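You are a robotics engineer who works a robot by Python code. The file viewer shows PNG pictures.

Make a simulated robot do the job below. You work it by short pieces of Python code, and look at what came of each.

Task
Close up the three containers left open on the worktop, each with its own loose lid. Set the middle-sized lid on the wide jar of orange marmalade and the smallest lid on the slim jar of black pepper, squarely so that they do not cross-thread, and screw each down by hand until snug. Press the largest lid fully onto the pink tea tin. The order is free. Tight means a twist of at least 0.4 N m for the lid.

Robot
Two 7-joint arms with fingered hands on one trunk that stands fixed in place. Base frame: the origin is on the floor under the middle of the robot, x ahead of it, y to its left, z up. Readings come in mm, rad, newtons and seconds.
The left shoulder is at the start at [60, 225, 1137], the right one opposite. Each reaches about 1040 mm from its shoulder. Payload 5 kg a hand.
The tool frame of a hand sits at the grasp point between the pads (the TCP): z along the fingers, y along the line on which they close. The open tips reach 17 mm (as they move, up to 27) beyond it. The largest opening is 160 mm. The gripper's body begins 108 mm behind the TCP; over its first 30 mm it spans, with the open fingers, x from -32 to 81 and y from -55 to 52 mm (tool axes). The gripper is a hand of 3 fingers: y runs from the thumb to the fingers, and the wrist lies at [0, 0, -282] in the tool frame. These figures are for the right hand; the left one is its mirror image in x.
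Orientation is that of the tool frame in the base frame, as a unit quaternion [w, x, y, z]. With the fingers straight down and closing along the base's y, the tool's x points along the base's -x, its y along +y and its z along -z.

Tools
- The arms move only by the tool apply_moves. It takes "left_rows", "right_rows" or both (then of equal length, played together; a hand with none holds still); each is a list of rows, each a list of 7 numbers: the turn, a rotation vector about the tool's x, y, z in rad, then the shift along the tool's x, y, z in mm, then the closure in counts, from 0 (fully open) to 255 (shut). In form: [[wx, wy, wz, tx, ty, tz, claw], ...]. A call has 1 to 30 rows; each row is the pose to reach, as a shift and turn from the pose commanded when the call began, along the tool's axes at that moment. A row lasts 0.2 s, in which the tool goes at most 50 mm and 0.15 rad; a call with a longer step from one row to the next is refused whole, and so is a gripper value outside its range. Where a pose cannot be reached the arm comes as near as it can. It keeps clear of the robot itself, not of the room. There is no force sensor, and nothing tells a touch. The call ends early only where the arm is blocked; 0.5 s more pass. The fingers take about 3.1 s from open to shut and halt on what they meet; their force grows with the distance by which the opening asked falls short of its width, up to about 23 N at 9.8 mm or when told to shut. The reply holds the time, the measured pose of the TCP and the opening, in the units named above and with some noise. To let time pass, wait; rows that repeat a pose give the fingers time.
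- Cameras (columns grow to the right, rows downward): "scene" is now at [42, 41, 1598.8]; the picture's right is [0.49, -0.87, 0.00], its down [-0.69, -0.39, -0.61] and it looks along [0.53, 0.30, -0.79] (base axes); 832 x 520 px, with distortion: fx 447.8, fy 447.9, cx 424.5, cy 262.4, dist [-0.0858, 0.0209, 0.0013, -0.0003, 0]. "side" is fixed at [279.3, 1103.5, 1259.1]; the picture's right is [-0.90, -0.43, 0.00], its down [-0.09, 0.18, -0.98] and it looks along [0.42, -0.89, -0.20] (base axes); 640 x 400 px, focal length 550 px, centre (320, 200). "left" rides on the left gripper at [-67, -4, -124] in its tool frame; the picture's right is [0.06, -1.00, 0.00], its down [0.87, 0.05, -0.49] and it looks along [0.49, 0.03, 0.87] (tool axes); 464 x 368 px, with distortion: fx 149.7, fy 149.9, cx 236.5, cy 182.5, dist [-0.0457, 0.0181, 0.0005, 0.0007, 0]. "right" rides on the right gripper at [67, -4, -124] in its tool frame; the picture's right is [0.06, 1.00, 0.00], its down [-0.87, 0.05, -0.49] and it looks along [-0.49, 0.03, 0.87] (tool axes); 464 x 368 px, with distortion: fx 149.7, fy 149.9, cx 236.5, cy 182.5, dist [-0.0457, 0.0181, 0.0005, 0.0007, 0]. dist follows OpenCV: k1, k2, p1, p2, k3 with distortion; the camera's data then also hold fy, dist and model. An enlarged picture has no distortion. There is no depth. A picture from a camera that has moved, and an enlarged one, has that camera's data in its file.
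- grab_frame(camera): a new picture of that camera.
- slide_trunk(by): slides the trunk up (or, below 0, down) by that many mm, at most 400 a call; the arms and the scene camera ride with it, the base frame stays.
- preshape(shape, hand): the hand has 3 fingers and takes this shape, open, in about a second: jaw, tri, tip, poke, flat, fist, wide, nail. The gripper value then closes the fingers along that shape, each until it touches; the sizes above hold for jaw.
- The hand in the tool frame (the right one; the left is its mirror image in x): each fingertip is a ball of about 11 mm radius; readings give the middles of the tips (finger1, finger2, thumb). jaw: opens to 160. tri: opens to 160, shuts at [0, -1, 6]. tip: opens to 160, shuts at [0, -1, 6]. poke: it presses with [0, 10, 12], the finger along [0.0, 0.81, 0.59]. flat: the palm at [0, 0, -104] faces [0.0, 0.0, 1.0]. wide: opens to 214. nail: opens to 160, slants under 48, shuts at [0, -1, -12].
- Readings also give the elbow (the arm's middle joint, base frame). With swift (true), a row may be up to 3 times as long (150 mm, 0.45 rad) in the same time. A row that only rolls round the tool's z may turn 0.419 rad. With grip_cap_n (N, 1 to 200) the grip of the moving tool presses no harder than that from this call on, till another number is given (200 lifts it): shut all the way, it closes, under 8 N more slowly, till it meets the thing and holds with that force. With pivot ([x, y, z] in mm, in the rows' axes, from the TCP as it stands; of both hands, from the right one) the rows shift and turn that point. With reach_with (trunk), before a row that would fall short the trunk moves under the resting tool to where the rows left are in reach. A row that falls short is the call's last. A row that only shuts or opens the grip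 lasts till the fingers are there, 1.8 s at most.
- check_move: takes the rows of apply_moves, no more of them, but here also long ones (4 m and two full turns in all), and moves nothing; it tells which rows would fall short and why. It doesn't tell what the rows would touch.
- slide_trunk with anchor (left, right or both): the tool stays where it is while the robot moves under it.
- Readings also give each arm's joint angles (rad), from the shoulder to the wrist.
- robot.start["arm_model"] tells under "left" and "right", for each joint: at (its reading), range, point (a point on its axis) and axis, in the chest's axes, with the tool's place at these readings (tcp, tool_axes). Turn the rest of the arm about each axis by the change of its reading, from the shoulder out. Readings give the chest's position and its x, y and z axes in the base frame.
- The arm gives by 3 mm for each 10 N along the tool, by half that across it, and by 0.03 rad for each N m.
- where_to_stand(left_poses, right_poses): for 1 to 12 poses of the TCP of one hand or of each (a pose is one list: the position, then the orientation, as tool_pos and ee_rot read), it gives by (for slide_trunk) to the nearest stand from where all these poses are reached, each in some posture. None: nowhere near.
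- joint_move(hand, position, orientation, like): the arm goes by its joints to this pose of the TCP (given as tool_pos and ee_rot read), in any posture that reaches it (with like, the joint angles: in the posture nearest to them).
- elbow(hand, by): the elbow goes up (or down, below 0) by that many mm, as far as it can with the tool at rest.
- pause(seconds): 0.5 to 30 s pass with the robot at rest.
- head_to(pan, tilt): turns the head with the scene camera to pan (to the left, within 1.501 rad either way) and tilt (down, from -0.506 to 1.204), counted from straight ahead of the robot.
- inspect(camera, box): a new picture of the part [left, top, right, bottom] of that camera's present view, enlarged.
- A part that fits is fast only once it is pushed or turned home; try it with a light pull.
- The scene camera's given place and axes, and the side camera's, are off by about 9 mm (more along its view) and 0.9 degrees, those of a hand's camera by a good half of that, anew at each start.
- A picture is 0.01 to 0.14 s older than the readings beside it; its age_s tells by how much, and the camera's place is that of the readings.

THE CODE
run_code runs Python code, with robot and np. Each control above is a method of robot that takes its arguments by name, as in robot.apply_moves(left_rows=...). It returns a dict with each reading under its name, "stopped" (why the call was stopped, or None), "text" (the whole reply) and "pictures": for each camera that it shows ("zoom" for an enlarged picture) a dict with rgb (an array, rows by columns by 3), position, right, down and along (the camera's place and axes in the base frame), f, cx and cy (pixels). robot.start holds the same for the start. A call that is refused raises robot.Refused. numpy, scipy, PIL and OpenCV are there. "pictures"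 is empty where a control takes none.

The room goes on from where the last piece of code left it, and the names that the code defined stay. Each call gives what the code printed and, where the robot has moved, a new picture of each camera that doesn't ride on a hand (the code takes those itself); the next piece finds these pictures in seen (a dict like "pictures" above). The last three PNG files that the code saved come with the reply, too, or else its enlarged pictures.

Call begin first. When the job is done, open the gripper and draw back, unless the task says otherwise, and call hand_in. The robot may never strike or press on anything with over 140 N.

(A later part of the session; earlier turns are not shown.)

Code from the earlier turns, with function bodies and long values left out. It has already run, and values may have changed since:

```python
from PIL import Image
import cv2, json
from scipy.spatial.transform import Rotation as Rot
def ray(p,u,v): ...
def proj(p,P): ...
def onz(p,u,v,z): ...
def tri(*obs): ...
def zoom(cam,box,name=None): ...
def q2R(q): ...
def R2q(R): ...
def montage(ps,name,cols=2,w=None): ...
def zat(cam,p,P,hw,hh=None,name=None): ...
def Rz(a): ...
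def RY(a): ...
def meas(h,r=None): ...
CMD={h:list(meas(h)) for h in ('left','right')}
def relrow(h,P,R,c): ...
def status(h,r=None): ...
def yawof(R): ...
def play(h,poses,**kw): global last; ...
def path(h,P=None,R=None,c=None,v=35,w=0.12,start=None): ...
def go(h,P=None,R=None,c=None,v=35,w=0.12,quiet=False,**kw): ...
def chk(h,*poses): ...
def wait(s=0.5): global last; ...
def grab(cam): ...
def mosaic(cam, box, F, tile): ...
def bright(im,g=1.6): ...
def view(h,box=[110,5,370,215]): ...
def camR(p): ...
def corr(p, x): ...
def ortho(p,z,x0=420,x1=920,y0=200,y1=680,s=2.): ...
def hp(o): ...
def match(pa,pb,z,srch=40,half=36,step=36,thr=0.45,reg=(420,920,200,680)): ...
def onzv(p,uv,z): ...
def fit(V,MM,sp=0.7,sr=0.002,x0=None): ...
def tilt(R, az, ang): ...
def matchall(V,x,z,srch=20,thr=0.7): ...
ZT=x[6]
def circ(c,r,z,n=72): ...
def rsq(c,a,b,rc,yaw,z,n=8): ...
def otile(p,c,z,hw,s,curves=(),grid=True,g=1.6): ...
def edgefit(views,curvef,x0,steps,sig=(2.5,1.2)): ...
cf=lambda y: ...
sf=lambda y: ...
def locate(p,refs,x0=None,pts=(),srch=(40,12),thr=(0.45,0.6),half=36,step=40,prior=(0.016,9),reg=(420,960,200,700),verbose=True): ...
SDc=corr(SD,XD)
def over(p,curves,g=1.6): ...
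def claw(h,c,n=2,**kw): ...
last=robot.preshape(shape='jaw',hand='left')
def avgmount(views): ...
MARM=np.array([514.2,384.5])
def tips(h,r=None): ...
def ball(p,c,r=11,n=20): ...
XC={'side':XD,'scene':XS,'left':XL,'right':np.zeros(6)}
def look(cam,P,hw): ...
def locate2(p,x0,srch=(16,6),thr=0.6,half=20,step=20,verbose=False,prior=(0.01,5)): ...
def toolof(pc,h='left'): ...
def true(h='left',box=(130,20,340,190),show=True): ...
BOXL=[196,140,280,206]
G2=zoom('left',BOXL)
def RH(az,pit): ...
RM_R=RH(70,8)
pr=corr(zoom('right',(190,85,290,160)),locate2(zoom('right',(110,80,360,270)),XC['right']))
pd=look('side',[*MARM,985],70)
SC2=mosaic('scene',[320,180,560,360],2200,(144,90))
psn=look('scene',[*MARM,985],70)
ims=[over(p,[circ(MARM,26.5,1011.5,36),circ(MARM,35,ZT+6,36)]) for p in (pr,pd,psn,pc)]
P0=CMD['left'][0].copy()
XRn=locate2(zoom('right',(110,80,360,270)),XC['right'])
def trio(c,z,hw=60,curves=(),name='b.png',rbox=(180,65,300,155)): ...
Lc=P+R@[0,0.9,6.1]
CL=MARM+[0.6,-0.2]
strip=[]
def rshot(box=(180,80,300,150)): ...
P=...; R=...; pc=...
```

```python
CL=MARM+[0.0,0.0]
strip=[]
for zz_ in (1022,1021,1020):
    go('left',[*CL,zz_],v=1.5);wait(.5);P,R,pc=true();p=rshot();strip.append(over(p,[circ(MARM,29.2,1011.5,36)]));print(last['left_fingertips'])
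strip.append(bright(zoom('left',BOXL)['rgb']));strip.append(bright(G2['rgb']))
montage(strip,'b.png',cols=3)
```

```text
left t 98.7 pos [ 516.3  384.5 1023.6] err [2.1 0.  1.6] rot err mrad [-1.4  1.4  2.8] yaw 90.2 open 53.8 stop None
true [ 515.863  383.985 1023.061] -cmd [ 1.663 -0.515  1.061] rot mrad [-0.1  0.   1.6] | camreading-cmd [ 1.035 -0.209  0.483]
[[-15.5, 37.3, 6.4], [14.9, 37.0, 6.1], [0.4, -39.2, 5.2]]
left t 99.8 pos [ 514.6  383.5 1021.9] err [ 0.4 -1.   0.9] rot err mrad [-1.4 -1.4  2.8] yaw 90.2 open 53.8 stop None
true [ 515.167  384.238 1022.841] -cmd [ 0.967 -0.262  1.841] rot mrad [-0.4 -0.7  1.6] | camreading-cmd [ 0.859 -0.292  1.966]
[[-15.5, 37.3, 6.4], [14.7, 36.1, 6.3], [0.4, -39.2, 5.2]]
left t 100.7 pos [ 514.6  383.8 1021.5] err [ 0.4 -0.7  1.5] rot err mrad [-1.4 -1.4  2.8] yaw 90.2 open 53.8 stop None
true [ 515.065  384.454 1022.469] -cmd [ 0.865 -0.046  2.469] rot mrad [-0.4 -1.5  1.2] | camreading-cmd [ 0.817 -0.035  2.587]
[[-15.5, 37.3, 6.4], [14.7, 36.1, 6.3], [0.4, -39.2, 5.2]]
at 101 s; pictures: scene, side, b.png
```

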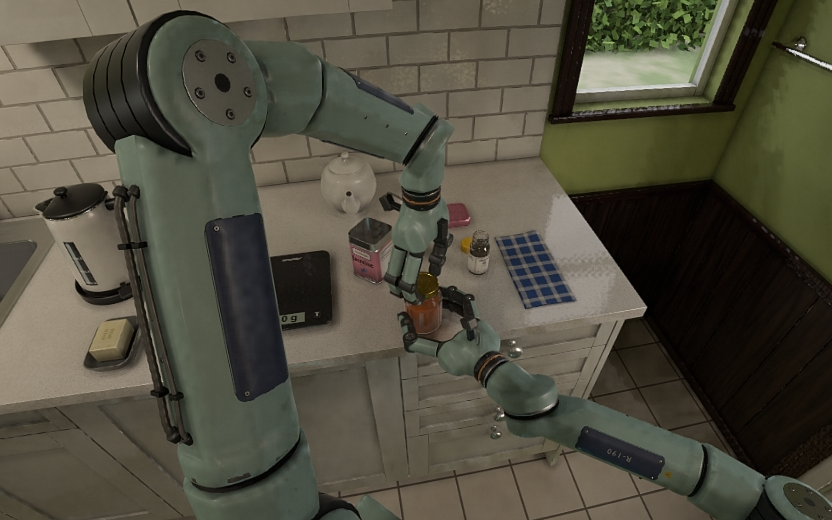

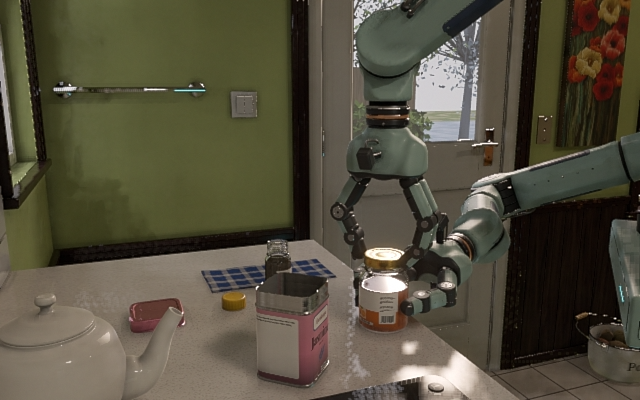

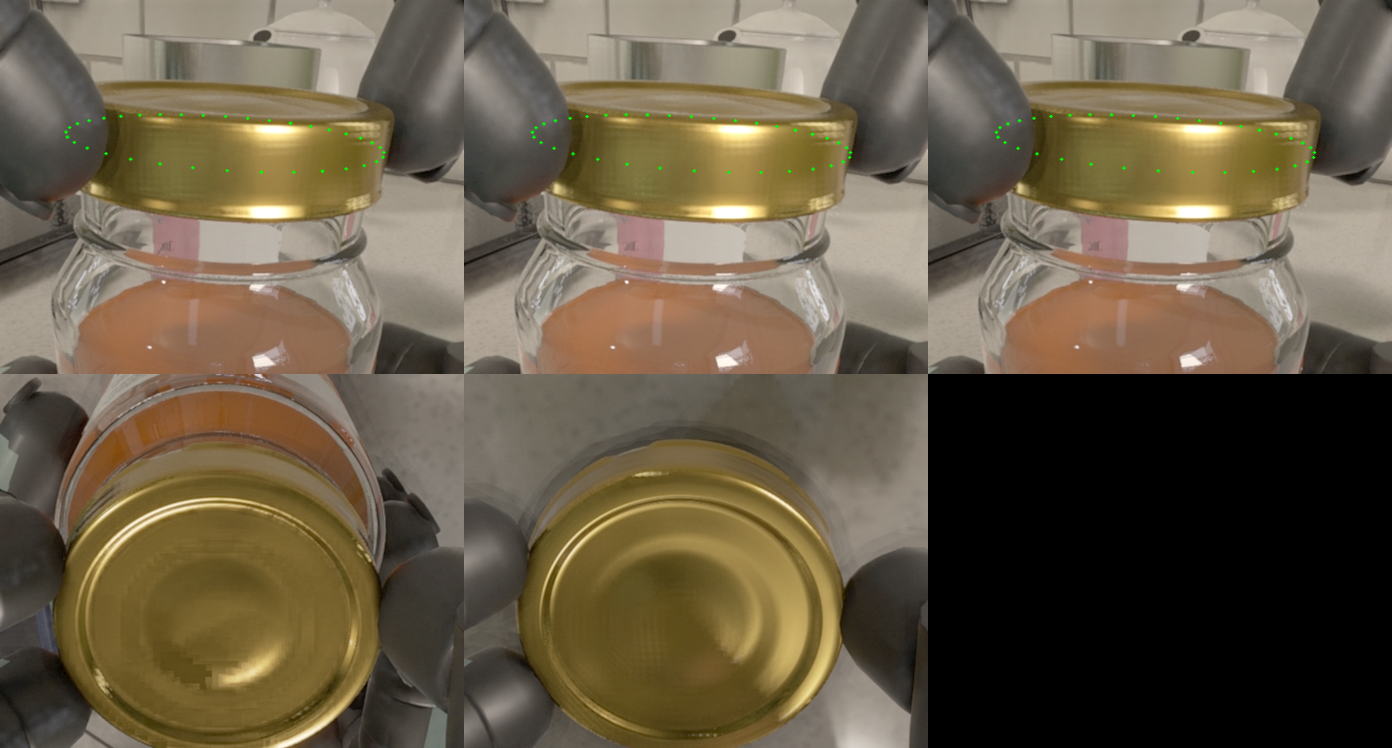

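```python
def screw(C,y0,y1,z0,z1,step=6,off=0.9,c=255,**kw):
    N=max(1,int(np.ceil(abs(y1-y0)/step)));ps=[]
    for k in range(1,N+1):
        y=y0+(y1-y0)*k/N;R=RY(y);ps.append((np.r_[C,z0+(z1-z0)*k/N]-off*R[:,1],R,c))
    play('left',ps,**kw);status('left')
CS=MARM+[-0.5,0]
claw('left',255,n=2,grip_cap_n=14)
strip=[]
def rec(rb=(170,80,310,190)):
    P,R,pc=true();status('right');print(last['left_fingertips'],last['left_joint angles'][6])
    strip.append(bright(zoom('right',rb)['rgb']));strip.append(bright(zoom('left',(186,130,290,212))['rgb']))
yaw=90;zc=1020.5
for k in range(3):
    screw(CS,yaw,yaw-30,zc,zc-0.3);yaw-=30;zc-=0.3;rec()
montage(strip[::2]+strip[1::2],'b.png',cols=3)
```

```text
left t 103.3 pos [ 515.3  383.4 1020.9] err [ 0.821 -0.65   0.7  ] rot err mrad [ 5.5 -1.5  6.2] yaw 60.4 open 53.8 stop None
true [ 514.72   383.651 1021.416] -cmd [ 0.24  -0.399  1.216] rot mrad [ 6.2 -2.1  3.7] | camreading-cmd [ 0.391 -0.597  0.934]
right t 103.3 pos [511.2 380.5 951. ] err [-0.412  1.065 -0.793] rot err mrad [2.2 3.8 4.3] yaw -111.5 open 64.2 stop None
[[-15.6, 36.2, 5.0], [15.3, 35.0, 5.2], [0.4, -39.2, 5.2]] 2.382
left t 104.6 pos [ 515.1  383.3 1020.5] err [ 0.95  -0.421  0.6  ] rot err mrad [0.  0.  0.3] yaw 30.0 open 53.8 stop None
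true [ 514.357  383.306 1021.02 ] -cmd [ 0.207 -0.415  1.12 ] rot mrad [ 2.4 -2.3  4.2] | camreading-cmd [ 0.457 -1.091  2.098]
right t 104.6 pos [511.3 380.5 951. ] err [-0.312  1.065 -0.793] rot err mrad [2.1 3.5 0.4] yaw -111.6 open 64.2 stop None
[[-15.6, 36.2, 5.0], [14.5, 36.5, 5.1], [0.4, -39.2, 5.2]] 1.866
left t 105.9 pos [ 513.3  383.9 1021.5] err [-0.4  0.3  1.9] rot err mrad [ 2. -2.  2.] yaw 0.1 open 53.8 stop None
true [ 513.409  383.218 1020.658] -cmd [-0.291 -0.382  1.058] rot mrad [ 1.1 -4.2  3.3] | camreading-cmd [0.15  1.187 0.146]
right t 105.9 pos [511.2 380.3 951. ] err [-0.412  0.865 -0.793] rot err mrad [2.1 3.5 0.4] yaw -111.6 open 64.2 stop None
[[-15.6, 36.2, 5.0], [14.5, 36.5, 5.1], [0.4, -39.2, 5.2]] 1.37
at 106 s; pictures: scene, side, b.png
```

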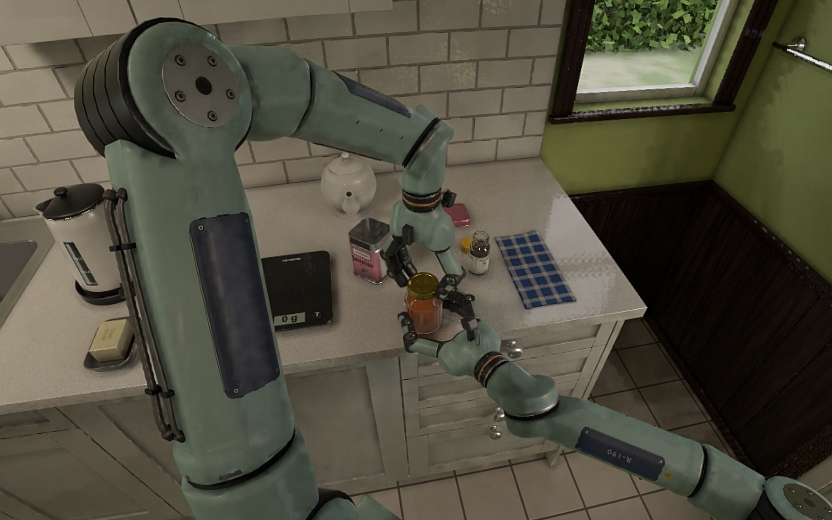

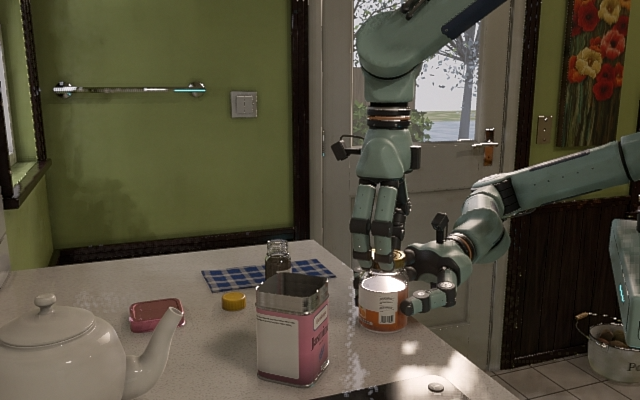

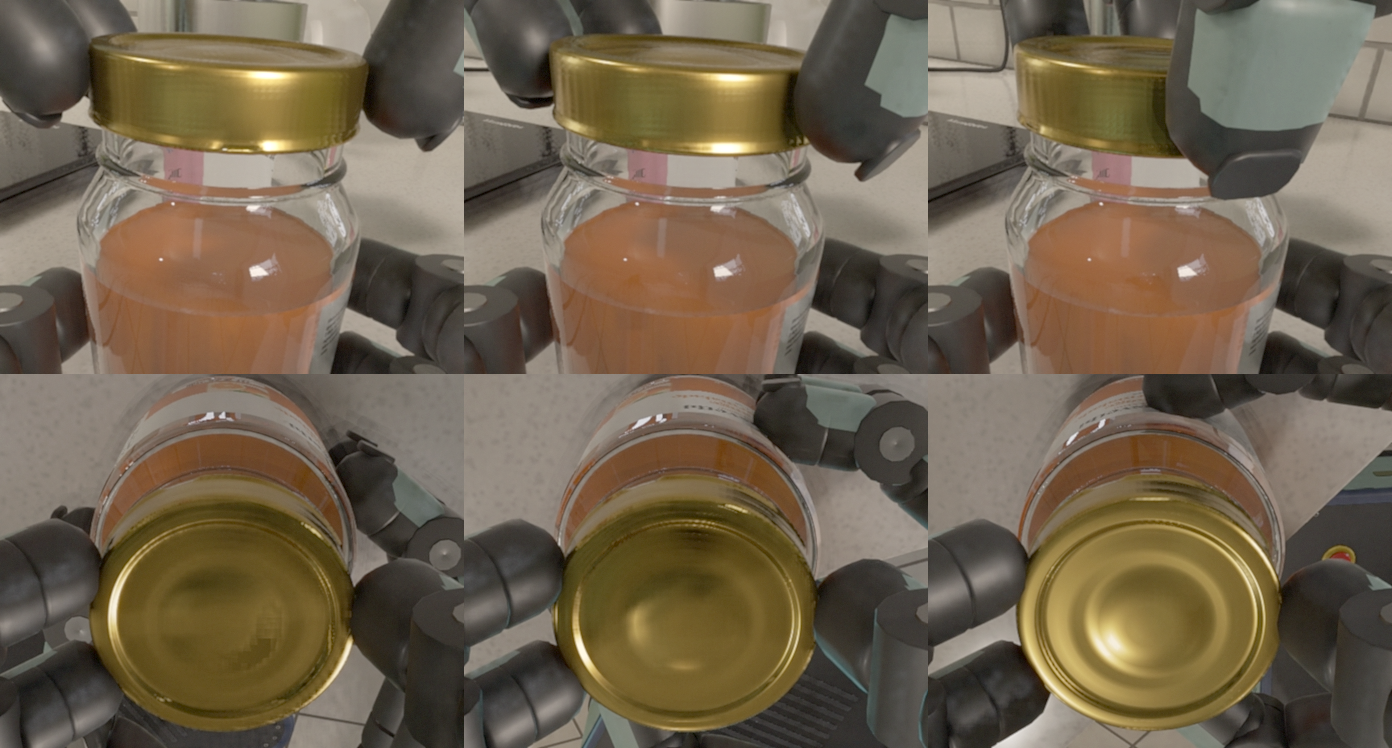

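```python
strip=[]
claw('left',255,n=2,grip_cap_n=200)
for k in range(5):
    screw(CS,yaw,yaw-30,zc,zc-0.37);yaw-=30;zc-=0.37;rec()
    e=Rot.from_matrix(meas('left')[1]@CMD['left'][1].T).as_rotvec()[2]
    if e>0.012: break
montage(strip[::2]+strip[1::2],'b.png',cols=len(strip)//2)
```

```text
left t 108.0 pos [ 512.4  384.1 1021.1] err [-0.85   0.379  1.87 ] rot err mrad [ 3.9 -1.   3.6] yaw -29.8 open 52.6 stop None
true [ 512.398  383.284 1020.466] -cmd [-0.852 -0.437  1.236] rot mrad [ 2.8 -2.   4. ] | camreading-cmd [ 0.452 -0.132  0.932]
right t 108.0 pos [511.1 380.3 951.1] err [-0.512  0.865 -0.693] rot err mrad [0.2 4.  2.4] yaw -111.4 open 64.2 stop None
[[-14.7, 35.9, 5.4], [14.5, 34.1, 5.0], [0.4, -38.0, 4.4]] 0.86
left t 109.3 pos [ 512.   384.4 1020.8] err [-0.921  0.35   1.94 ] rot err mrad [ 7.2  0.5 -0. ] yaw -60.0 open 52.6 stop None
true [ 511.943  383.869 1020.222] -cmd [-0.978 -0.181  1.362] rot mrad [ 4.6 -4.3  2.9] | camreading-cmd [-0.106  0.807  0.216]
right t 109.3 pos [511.5 380.9 950.6] err [-0.112  1.465 -1.193] rot err mrad [-0.7  4.9 -0.8] yaw -111.8 open 64.2 stop None
[[-14.7, 35.9, 5.4], [14.8, 35.3, 5.7], [0.4, -38.0, 4.4]] 0.353
left t 110.6 pos [ 512.   385.9 1019.6] err [-0.8   1.4   1.11] rot err mrad [ 5.7 -2.8  2.8] yaw -89.8 open 52.6 stop None
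true [ 512.257  384.526 1019.892] -cmd [-0.543  0.026  1.402] rot mrad [ 1.8 -3.7  2.7] | camreading-cmd [ 0.168 -1.393  2.074]
right t 110.6 pos [511.4 380.9 950.7] err [-0.212  1.465 -1.093] rot err mrad [-0.7  4.9 -0.8] yaw -111.8 open 64.2 stop None
[[-14.7, 35.9, 5.4], [14.9, 34.1, 5.1], [0.4, -38.0, 4.4]] -0.164
left t 111.9 pos [ 513.9  385.5 1019. ] err [0.979 0.55  0.88 ] rot err mrad [-1.5 -5.5  0. ] yaw -120.0 open 52.6 stop None
true [ 512.805  385.309 1019.659] -cmd [-0.116  0.359  1.539] rot mrad [-2.5 -4.5  0.9] | camreading-cmd [-0.3   -0.263  1.093]
right t 111.9 pos [511.4 380.9 950.7] err [-0.212  1.465 -1.093] rot err mrad [ 0.9  2.6 -0.7] yaw -111.2 open 64.2 stop None
[[-14.7, 35.9, 5.4], [14.9, 34.1, 5.1], [0.4, -38.0, 4.4]] -0.672
left t 113.2 pos [ 514.2  385.2 1018.6] err [ 0.95  -0.079  0.85 ] rot err mrad [ 3.  -3.3  4.7] yaw -149.7 open 52.6 stop None
true [ 513.131  385.161 1019.239] -cmd [-0.119 -0.119  1.489] rot mrad [ 1.4 -3.2  5.5] | camreading-cmd [-0.389  0.276  1.441]
right t 113.2 pos [511.3 380.9 950.7] err [-0.312  1.465 -1.093] rot err mrad [0.6 0.8 1.4] yaw -110.3 open 64.2 stop None
[[-14.7, 35.9, 5.4], [14.9, 34.1, 5.1], [0.4, -38.0, 4.4]] -1.178
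at 113 s; pictures: scene, side
```

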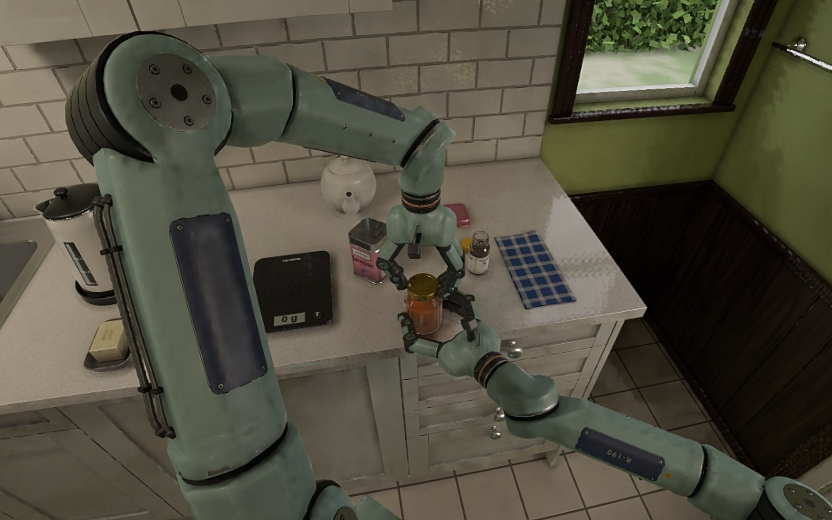

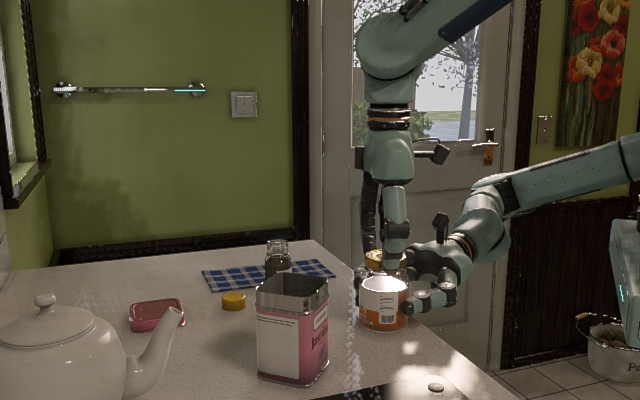

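```python
old=strip;strip=[]
for k in range(4):
    screw(CS,yaw,yaw-15,zc,zc-0.15,step=4);yaw-=15;zc-=0.15;wait(.5);rec()
    e=Rot.from_matrix(meas('left')[1]@CMD['left'][1].T).as_rotvec()[2]
    if e>0.016: break
montage(old[-2:]+strip,'b.png',cols=4)
```

```text
left t 114.3 pos [ 514.9  384.4 1019.1] err [ 1.433 -0.969  1.5  ] rot err mrad [-2.  -0.3  5. ] yaw -164.7 open 52.6 stop None
true [ 513.669  385.441 1018.91 ] -cmd [0.202 0.072 1.31 ] rot mrad [-3.2 -1.6  5.7] | camreading-cmd [ 0.234 -0.685  1.888]
right t 114.8 pos [511.5 380.9 950.7] err [-0.112  1.465 -1.093] rot err mrad [-0.4  1.5 -5.7] yaw -110.8 open 64.2 stop None
[[-14.7, 35.9, 5.4], [14.9, 34.1, 5.1], [0.4, -38.0, 4.4]] -1.438
left t 115.8 pos [ 515.3  385.6 1016.4] err [ 1.6   0.2  -1.05] rot err mrad [ 2.  4. 20.] yaw -178.9 open 52.4 stop None
true [ 514.23   385.009 1017.762] -cmd [ 0.53  -0.391  0.312] rot mrad [ 3.1  1.  17.7] | camreading-cmd [ 1.508 -0.413 -0.696]
right t 116.3 pos [512.7 381.5 951.2] err [ 1.088  2.065 -0.593] rot err mrad [  0.6   1.7 -14.8] yaw -111.6 open 64.0 stop None
[[-14.7, 35.9, 5.4], [14.9, 34.1, 5.1], [0.4, -38.0, 4.4]] -1.665
at 116 s; pictures: scene, side, b.png
```

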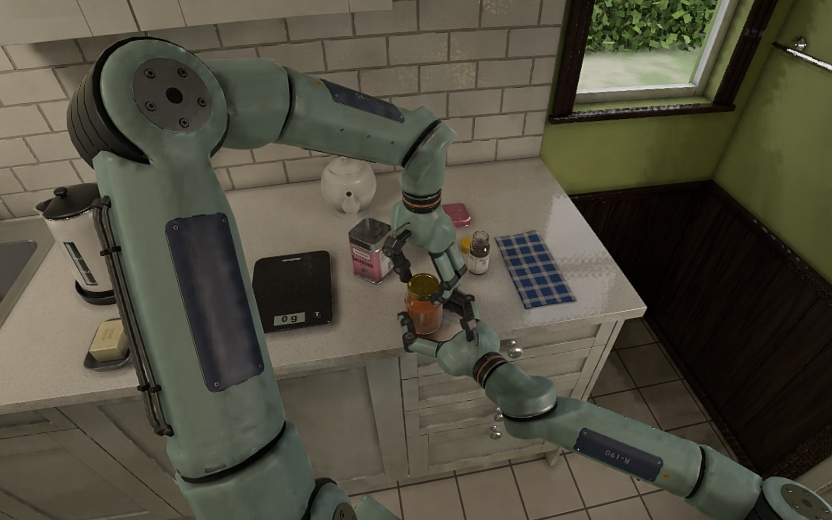

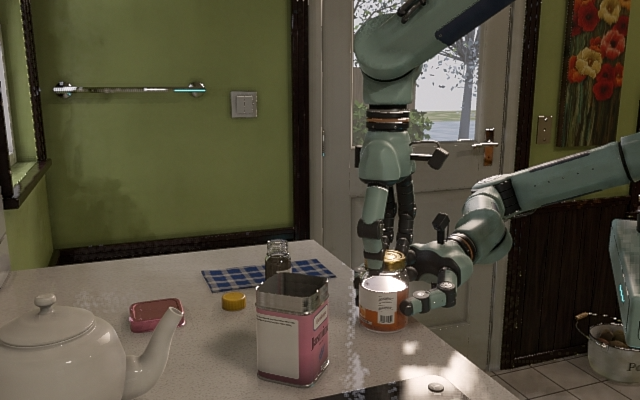

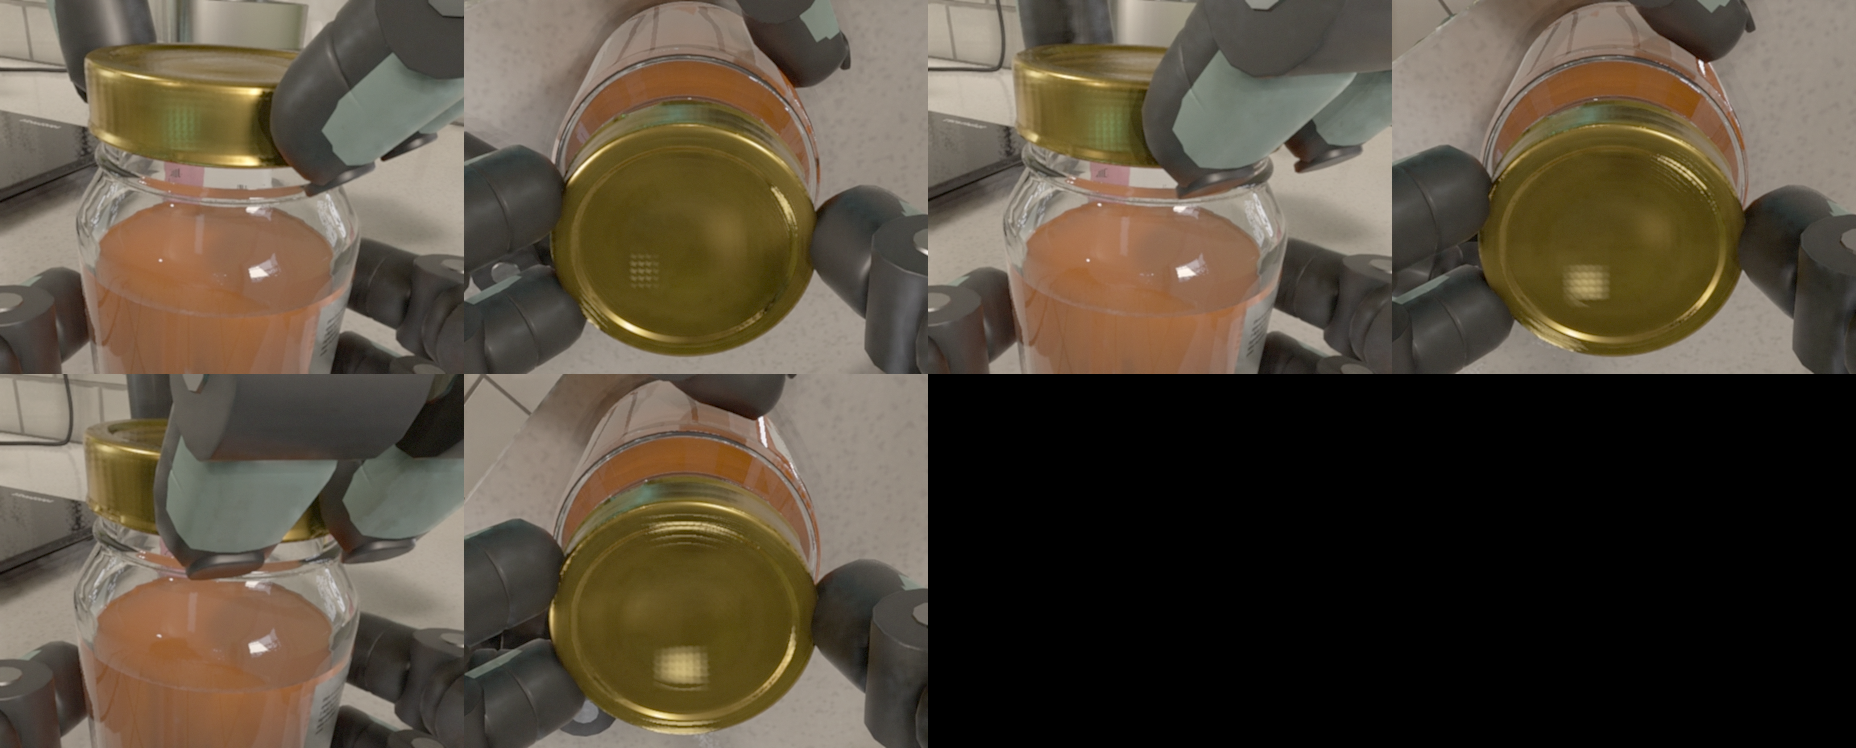

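```python
strip=[]
for k in range(2):
    screw(CS,yaw,yaw-2.5,zc,zc,step=1.3);yaw-=2.5;wait(.5);rec();Pr,Rr,_=true('right',box=(110,80,360,270))
    e=Rot.from_matrix(meas('left')[1]@CMD['left'][1].T).as_rotvec()[2]
    if e>0.024: break
strip.append(bright(look('side',[*MARM,965],90)['rgb']))
montage(strip,'b.png',cols=3)
```

```text
left t 117.0 pos [ 515.   386.  1016.5] err [ 1.261  0.601 -0.95 ] rot err mrad [ 2.  -2.  19.6] yaw 178.6 open 52.2 stop None
true [ 513.761  385.39  1017.854] -cmd [ 0.022 -0.009  0.404] rot mrad [ 1.9 -1.2 18.2] | camreading-cmd [ 0.54  -0.39   0.289]
right t 117.5 pos [512.7 381.9 951.2] err [ 1.088  2.465 -0.593] rot err mrad [ -0.3   2.9 -14.1] yaw -111.9 open 63.7 stop None
[[-14.7, 35.9, 5.4], [14.9, 34.1, 5.1], [0.4, -38.0, 4.4]] -1.709
true [513.11  380.505 951.341] -cmd [ 1.498  1.069 -0.452] rot mrad [  0.8  -0.9 -14.8] | camreading-cmd [ 1.406  2.466 -2.193]
left t 118.1 pos [ 515.   385.5 1016.4] err [ 1.222  0.103 -1.05 ] rot err mrad [ 1.8 -4.1 19.2] yaw 176.1 open 52.2 stop None
true [ 513.918  384.818 1017.69 ] -cmd [ 0.139 -0.578  0.24 ] rot mrad [ 3.  -2.6 18. ] | camreading-cmd [-0.078 -1.31   0.208]
right t 118.6 pos [512.8 381.9 951.2] err [ 1.188  2.465 -0.593] rot err mrad [  1.6   2.2 -20. ] yaw -112.2 open 63.4 stop None
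[[-14.7, 35.9, 5.4], [14.9, 34.1, 5.1], [0.4, -38.0, 4.4]] -1.749
true [513.562 380.402 951.592] -cmd [ 1.95   0.967 -0.202] rot mrad [  0.    1.2 -14.5] | camreading-cmd [ 3.03   2.869 -2.075]
at 119 s; pictures: scene, side, b.png
```

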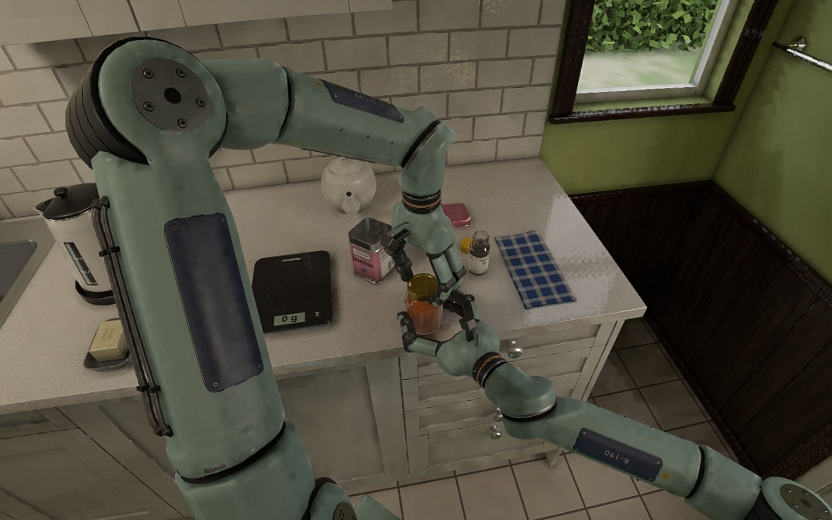

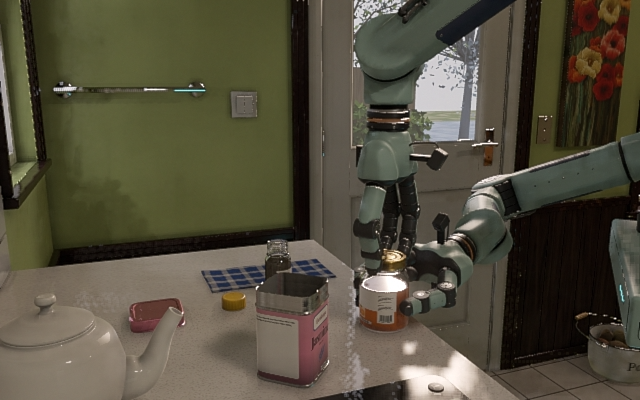

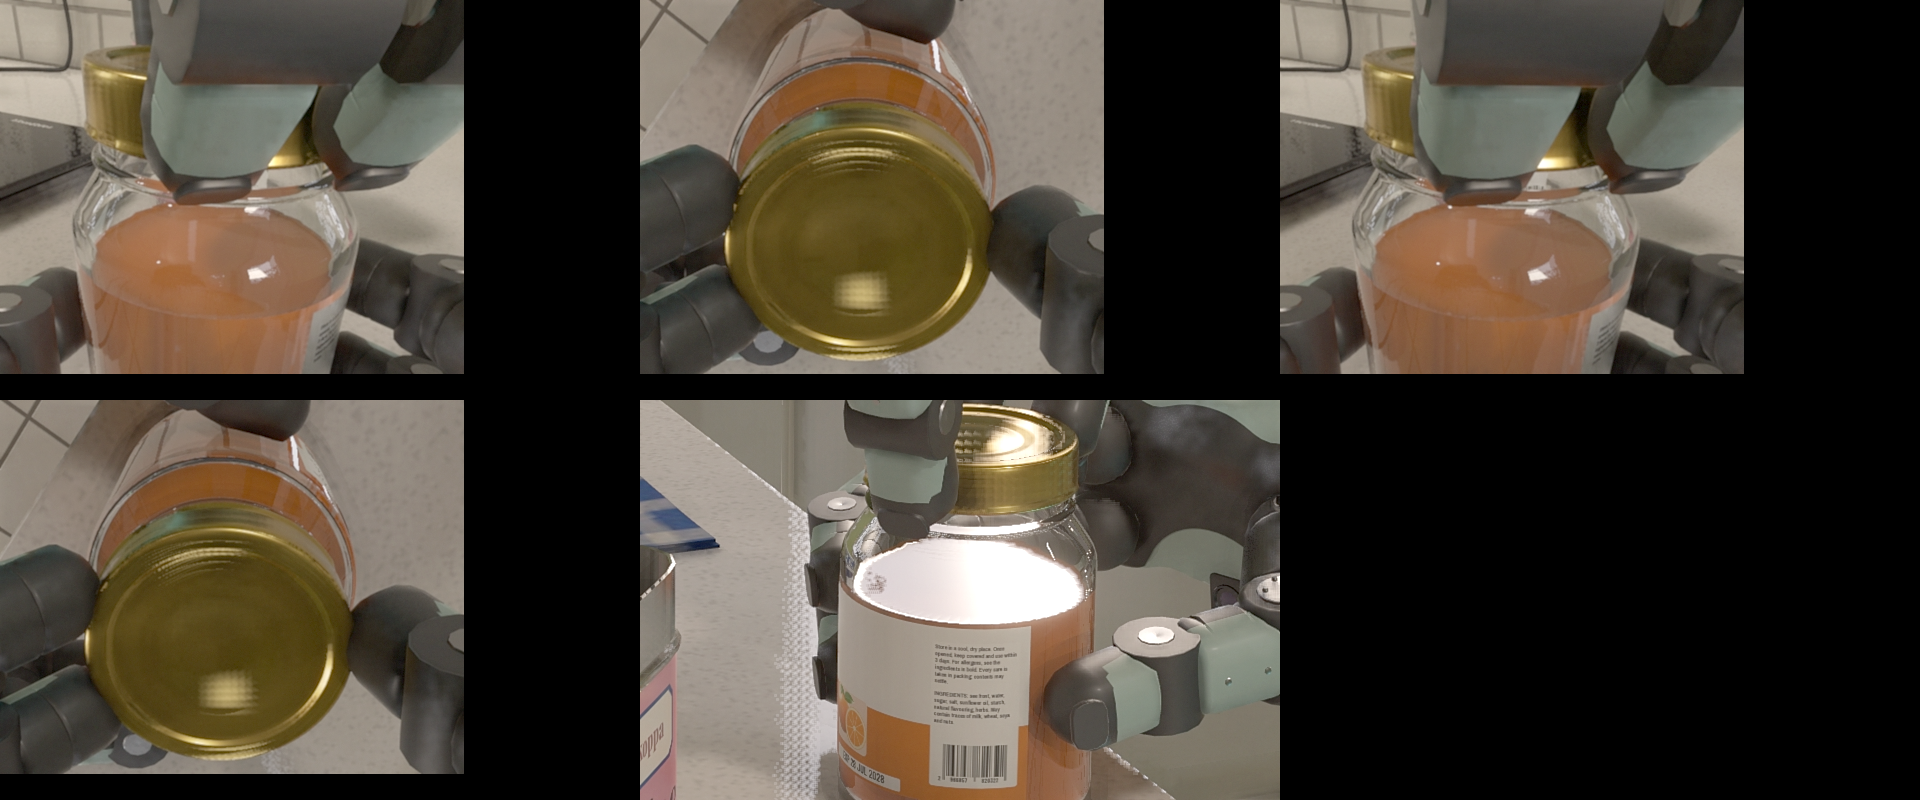

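```python
for k in range(2):
    wait(2);status('left');status('right');print(last['right_fingertips'],last['left_fingertips'])
P,R,pc=true()
pr=mosaic('right',[120,70,350,290],600,(110,88))
Image.fromarray(bright(pr['rgb'])).save('a.png')
Image.fromarray(bright(look('scene',[*MARM,965],130)['rgb'])).save('b.png')
```

```text
left t 120.6 pos [ 515.1  385.5 1016.4] err [ 1.322  0.103 -1.05 ] rot err mrad [ 3.8 -4.2 17.2] yaw 176.0 open 52.2 stop None
right t 120.6 pos [512.8 381.9 951.2] err [ 1.188  2.465 -0.593] rot err mrad [  1.6   2.2 -20. ] yaw -112.2 open 63.4 stop None
[[15.0, 41.7, 5.5], [-14.9, 41.4, 5.7], [0.6, -44.3, 4.9]] [[-14.7, 35.9, 5.4], [14.9, 34.1, 5.1], [0.4, -38.0, 4.4]]
left t 122.6 pos [ 515.1  385.5 1016.4] err [ 1.322  0.103 -1.05 ] rot err mrad [ 3.8 -4.2 17.2] yaw 176.0 open 52.2 stop None
right t 122.6 pos [512.8 381.9 951.2] err [ 1.188  2.465 -0.593] rot err mrad [  1.6   2.2 -20. ] yaw -112.2 open 63.4 stop None
[[15.0, 41.7, 5.5], [-14.9, 41.4, 5.7], [0.6, -44.3, 4.9]] [[-14.7, 35.9, 5.4], [14.9, 34.1, 5.1], [0.4, -38.0, 4.4]]
true [ 514.012  384.817 1017.718] -cmd [ 0.233 -0.58   0.268] rot mrad [ 2.8 -2.  17.4] | camreading-cmd [ 0.006 -1.346  0.202]
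at 123 s; pictures: scene, side, a.png, b.png
```

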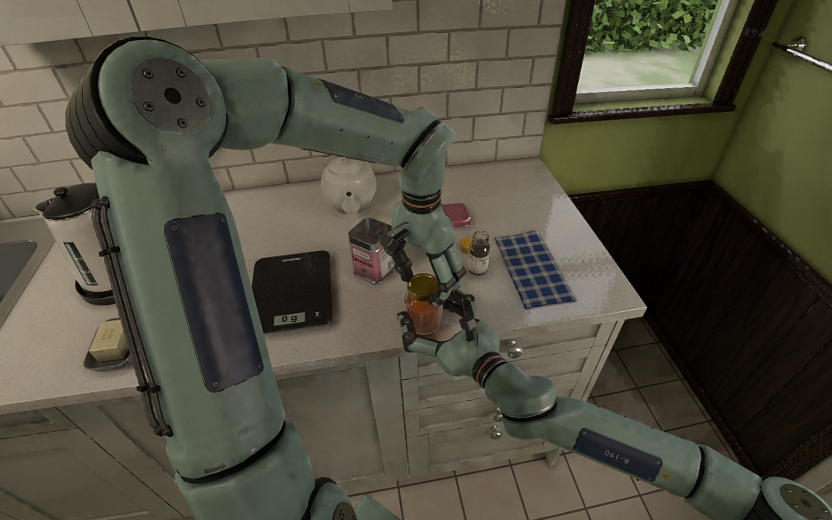

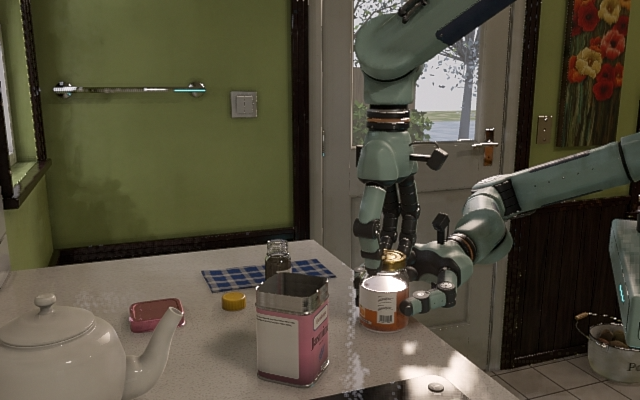

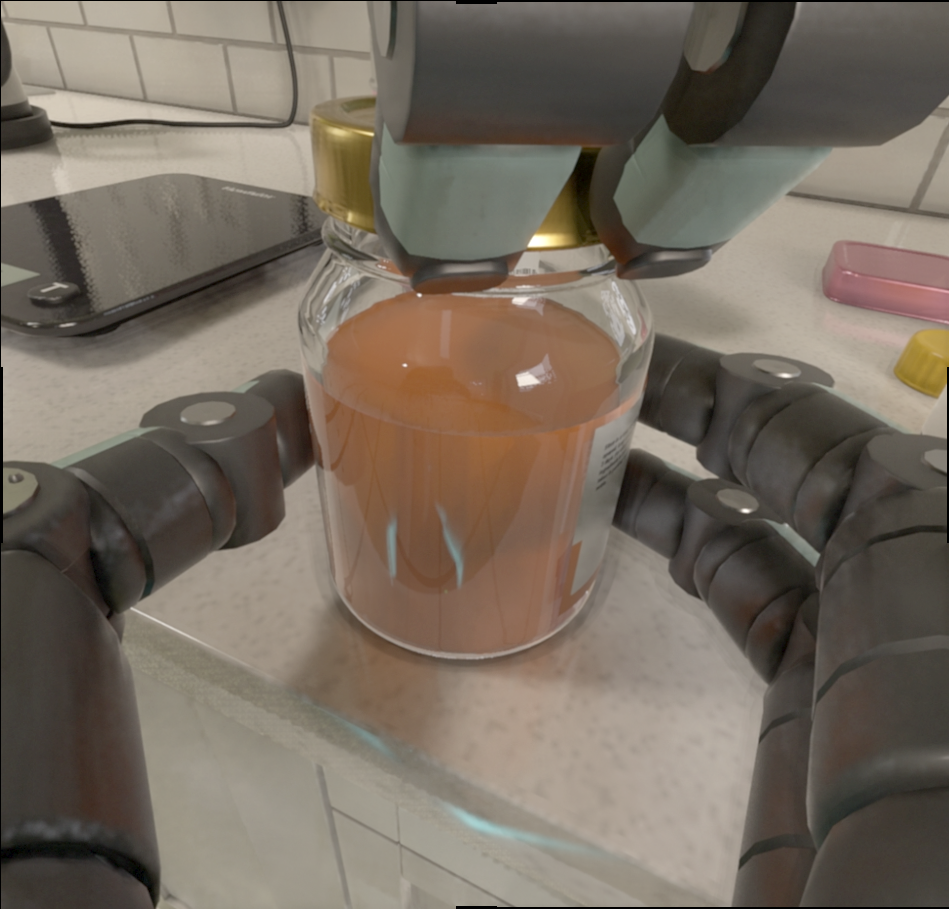

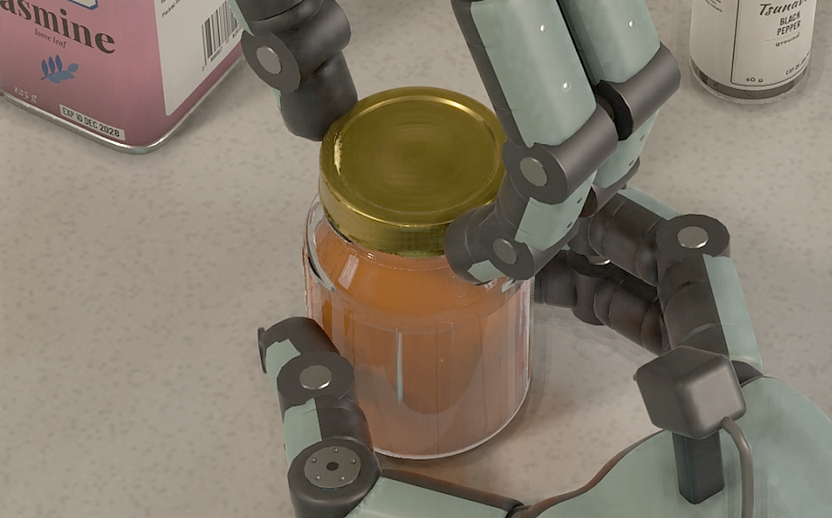

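```python
def jar_angle(p,ref,C,r,z0,z1,azc,span=50,srch=25):
    # unwrap the jar's wall in two pictures and find the turn between them (deg, + = anticlockwise)
    def unwrap(q,c,a0,a1):
        A,Z=np.meshgrid(np.radians(np.arange(a0,a1,0.25)),np.arange(z0,z1,0.25))
        uv=proj(q,np.c_[c[0]+r*np.cos(A.ravel()),c[1]+r*np.sin(A.ravel()),Z.ravel()]).astype(np.float32)
        g=cv2.remap(cv2.cvtColor(q['rgb'],cv2.COLOR_RGB2GRAY),uv[:,0].reshape(A.shape),uv[:,1].reshape(A.shape),cv2.INTER_LINEAR).astype(np.float32)
        return cv2.GaussianBlur(g,(0,0),1.5)-cv2.GaussianBlur(g,(0,0),12)
    a=unwrap(ref,C,azc-span/2,azc+span/2);b=unwrap(p,C,azc-span/2-srch,azc+span/2+srch)
    c=cv2.matchTemplate(b,a,cv2.TM_CCOEFF_NORMED)[0];i=np.argmax(c);return i*0.25-srch,round(float(c[i]),2)
def marm_angle(): return jar_angle(look('side',[*MARM,955],80),SDc,MARM,35.3,925,968,115,span=36,srch=35)
print('jar',marm_angle())
for k in range(3):
    screw(CS,yaw,yaw-2.5,zc,zc-1.2,step=1.3);yaw-=2.5;zc-=1.2;wait(.5);P,R,pc=true();status('right');print('jar',marm_angle(),last['left_fingertips'])
montage([bright(look('side',[*MARM,985],70)['rgb']),bright(zoom('right',(170,80,310,190))['rgb'])],'a.png')
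```

```text
jar (np.float64(-3.75), 0.86)
left t 123.2 pos [ 515.3  385.4 1016.1] err [ 1.483  0.008 -0.15 ] rot err mrad [ 0.1  2.  20.9] yaw 173.7 open 52.2 stop None
true [ 514.2    384.731 1017.507] -cmd [ 0.383 -0.662  1.257] rot mrad [ 1.1  1.5 21.9] | camreading-cmd [ 0.821 -1.007  1.312]
right t 123.7 pos [513.  381.9 951.1] err [ 1.388  2.465 -0.693] rot err mrad [  0.4   1.3 -21. ] yaw -111.7 open 63.5 stop None
jar (np.float64(-4.5), 0.87) [[-14.7, 35.9, 5.4], [14.9, 34.1, 5.1], [0.4, -38.0, 4.4]]
left t 124.4 pos [ 514.5  385.5 1018.1] err [0.644 0.114 3.05 ] rot err mrad [ 3.6 -4.3 22.4] yaw 171.3 open 52.2 stop None
true [ 514.452  384.606 1017.198] -cmd [ 0.596 -0.78   2.148] rot mrad [ 2.7 -3.6 21.4] | camreading-cmd [ 1.068 -2.182  2.032]
right t 124.9 pos [513.  381.8 951.1] err [ 1.388  2.365 -0.693] rot err mrad [  1.6   2.2 -20. ] yaw -112.2 open 63.3 stop None
jar (np.float64(-5.5), 0.84) [[-14.7, 35.9, 5.4], [14.9, 34.1, 5.1], [0.4, -38.0, 4.4]]
left t 125.5 pos [ 514.3  385.6 1018. ] err [0.405 0.221 4.15 ] rot err mrad [-2.4 -3.8 23.8] yaw 168.9 open 52.2 stop None
true [ 514.284  384.893 1017.011] -cmd [ 0.389 -0.485  3.161] rot mrad [-1.9 -2.2 22.4] | camreading-cmd [ 1.205 -0.892  4.252]
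right t 126.0 pos [512.9 381.9 951.1] err [ 1.288  2.465 -0.693] rot err mrad [ -0.5   2.5 -20.3] yaw -112.0 open 63.3 stop None
jar (np.float64(-6.25), 0.89) [[-14.7, 35.9, 5.4], [14.9, 34.1, 5.1], [0.1, -37.5, 3.9]]
at 126 s; pictures: scene, side, a.png
```

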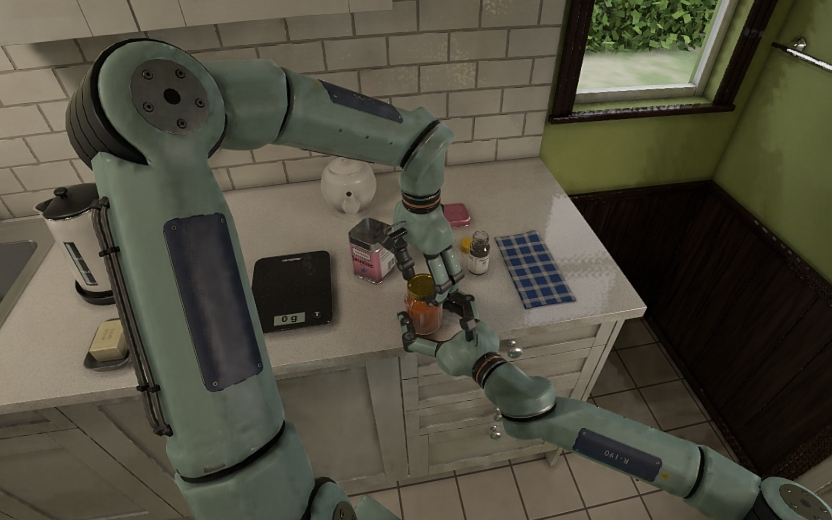

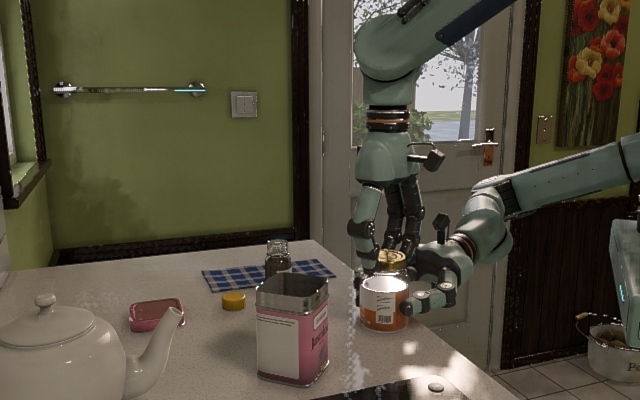

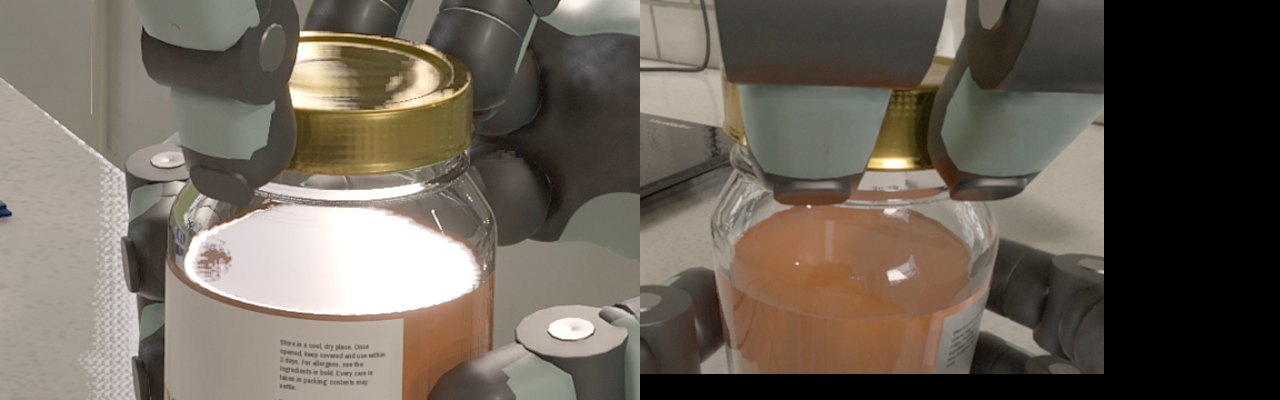

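```python
G3=zoom('left',BOXL)
screw(CS,yaw,yaw+2.0,zc,1016.8,step=1);yaw+=2.0;zc=1016.8;wait(.5);P,R,pc=true();status('right');print('jar',marm_angle())
# light pull
screw(CS,yaw,yaw,zc,1020.5);wait(.5);P,R,pc=true();status('right')
G4=zoom('left',BOXL);sd1=look('side',[*MARM,985],70)
screw(CS,yaw,yaw,1020.5,1017.3);wait(.5)
claw('left',135,n=3);status('left')
go('left',CMD['left'][0]+[0,0,55],v=12)
wait(.5);print('jar',marm_angle())
XRn=locate2(zoom('right',(110,80,360,270)),XC['right'])
pr=corr(zoom('right',(180,80,300,150)),XRn);pd=look('side',[*MARM,1000],55)
cur=[circ(MARM,29.2,1013,36),circ(MARM,29.2,999.5,36)]
montage([bright(G2['rgb']),bright(G3['rgb']),bright(sd1['rgb']),over(pr,cur),over(pd,cur)],'a.png',cols=3)
```

```text
left t 126.7 pos [ 514.7  385.6 1018.2] err [0.836 0.215 1.4  ] rot err mrad [-2.5 -5.8  7. ] yaw 169.9 open 52.2 stop None
true [ 514.628  384.591 1017.261] -cmd [ 0.764 -0.794  0.461] rot mrad [ 4.9 -2.1 13. ] | camreading-cmd [ 1.765 -0.761  1.368]
right t 127.2 pos [513.1 381.9 951.2] err [ 1.488  2.465 -0.593] rot err mrad [ -0.7   0.8 -15.9] yaw -111.1 open 63.3 stop None
jar (np.float64(-6.25), 0.81)
left t 127.8 pos [ 513.7  383.3 1017. ] err [-0.164 -2.085 -3.5  ] rot err mrad [ 2.  -0.2 15. ] yaw 170.4 open 52.2 stop None
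true [ 514.626  385.159 1018.146] -cmd [ 0.762 -0.226 -2.354] rot mrad [ 3.  -1.2 13.6] | camreading-cmd [ 0.488 -2.613 -2.507]
right t 128.3 pos [513.6 380.  950.3] err [ 1.988  0.565 -1.493] rot err mrad [ -1.7   0.3 -10.7] yaw -110.5 open 63.3 stop None
left t 128.9 pos [ 513.8  382.8 1016.6] err [-0.064 -2.585 -0.7  ] rot err mrad [ 3.6 -4.4 15. ] yaw 170.4 open 52.2 stop None
left t 131.2 pos [ 513.   385.8 1016.6] err [-0.864  0.415 -0.7  ] rot err mrad [ 6.  -0.5 -1. ] yaw 169.4 open 75.0 stop None
left t 132.6 pos [ 512.7  387.  1070.9] err [-1.164  1.615 -1.4  ] rot err mrad [ 5.8 -2.5 -1. ] yaw 169.4 open 75.0 stop None
jar (np.float64(-4.5), 0.51)
at 133 s; pictures: scene, side, a.png
```

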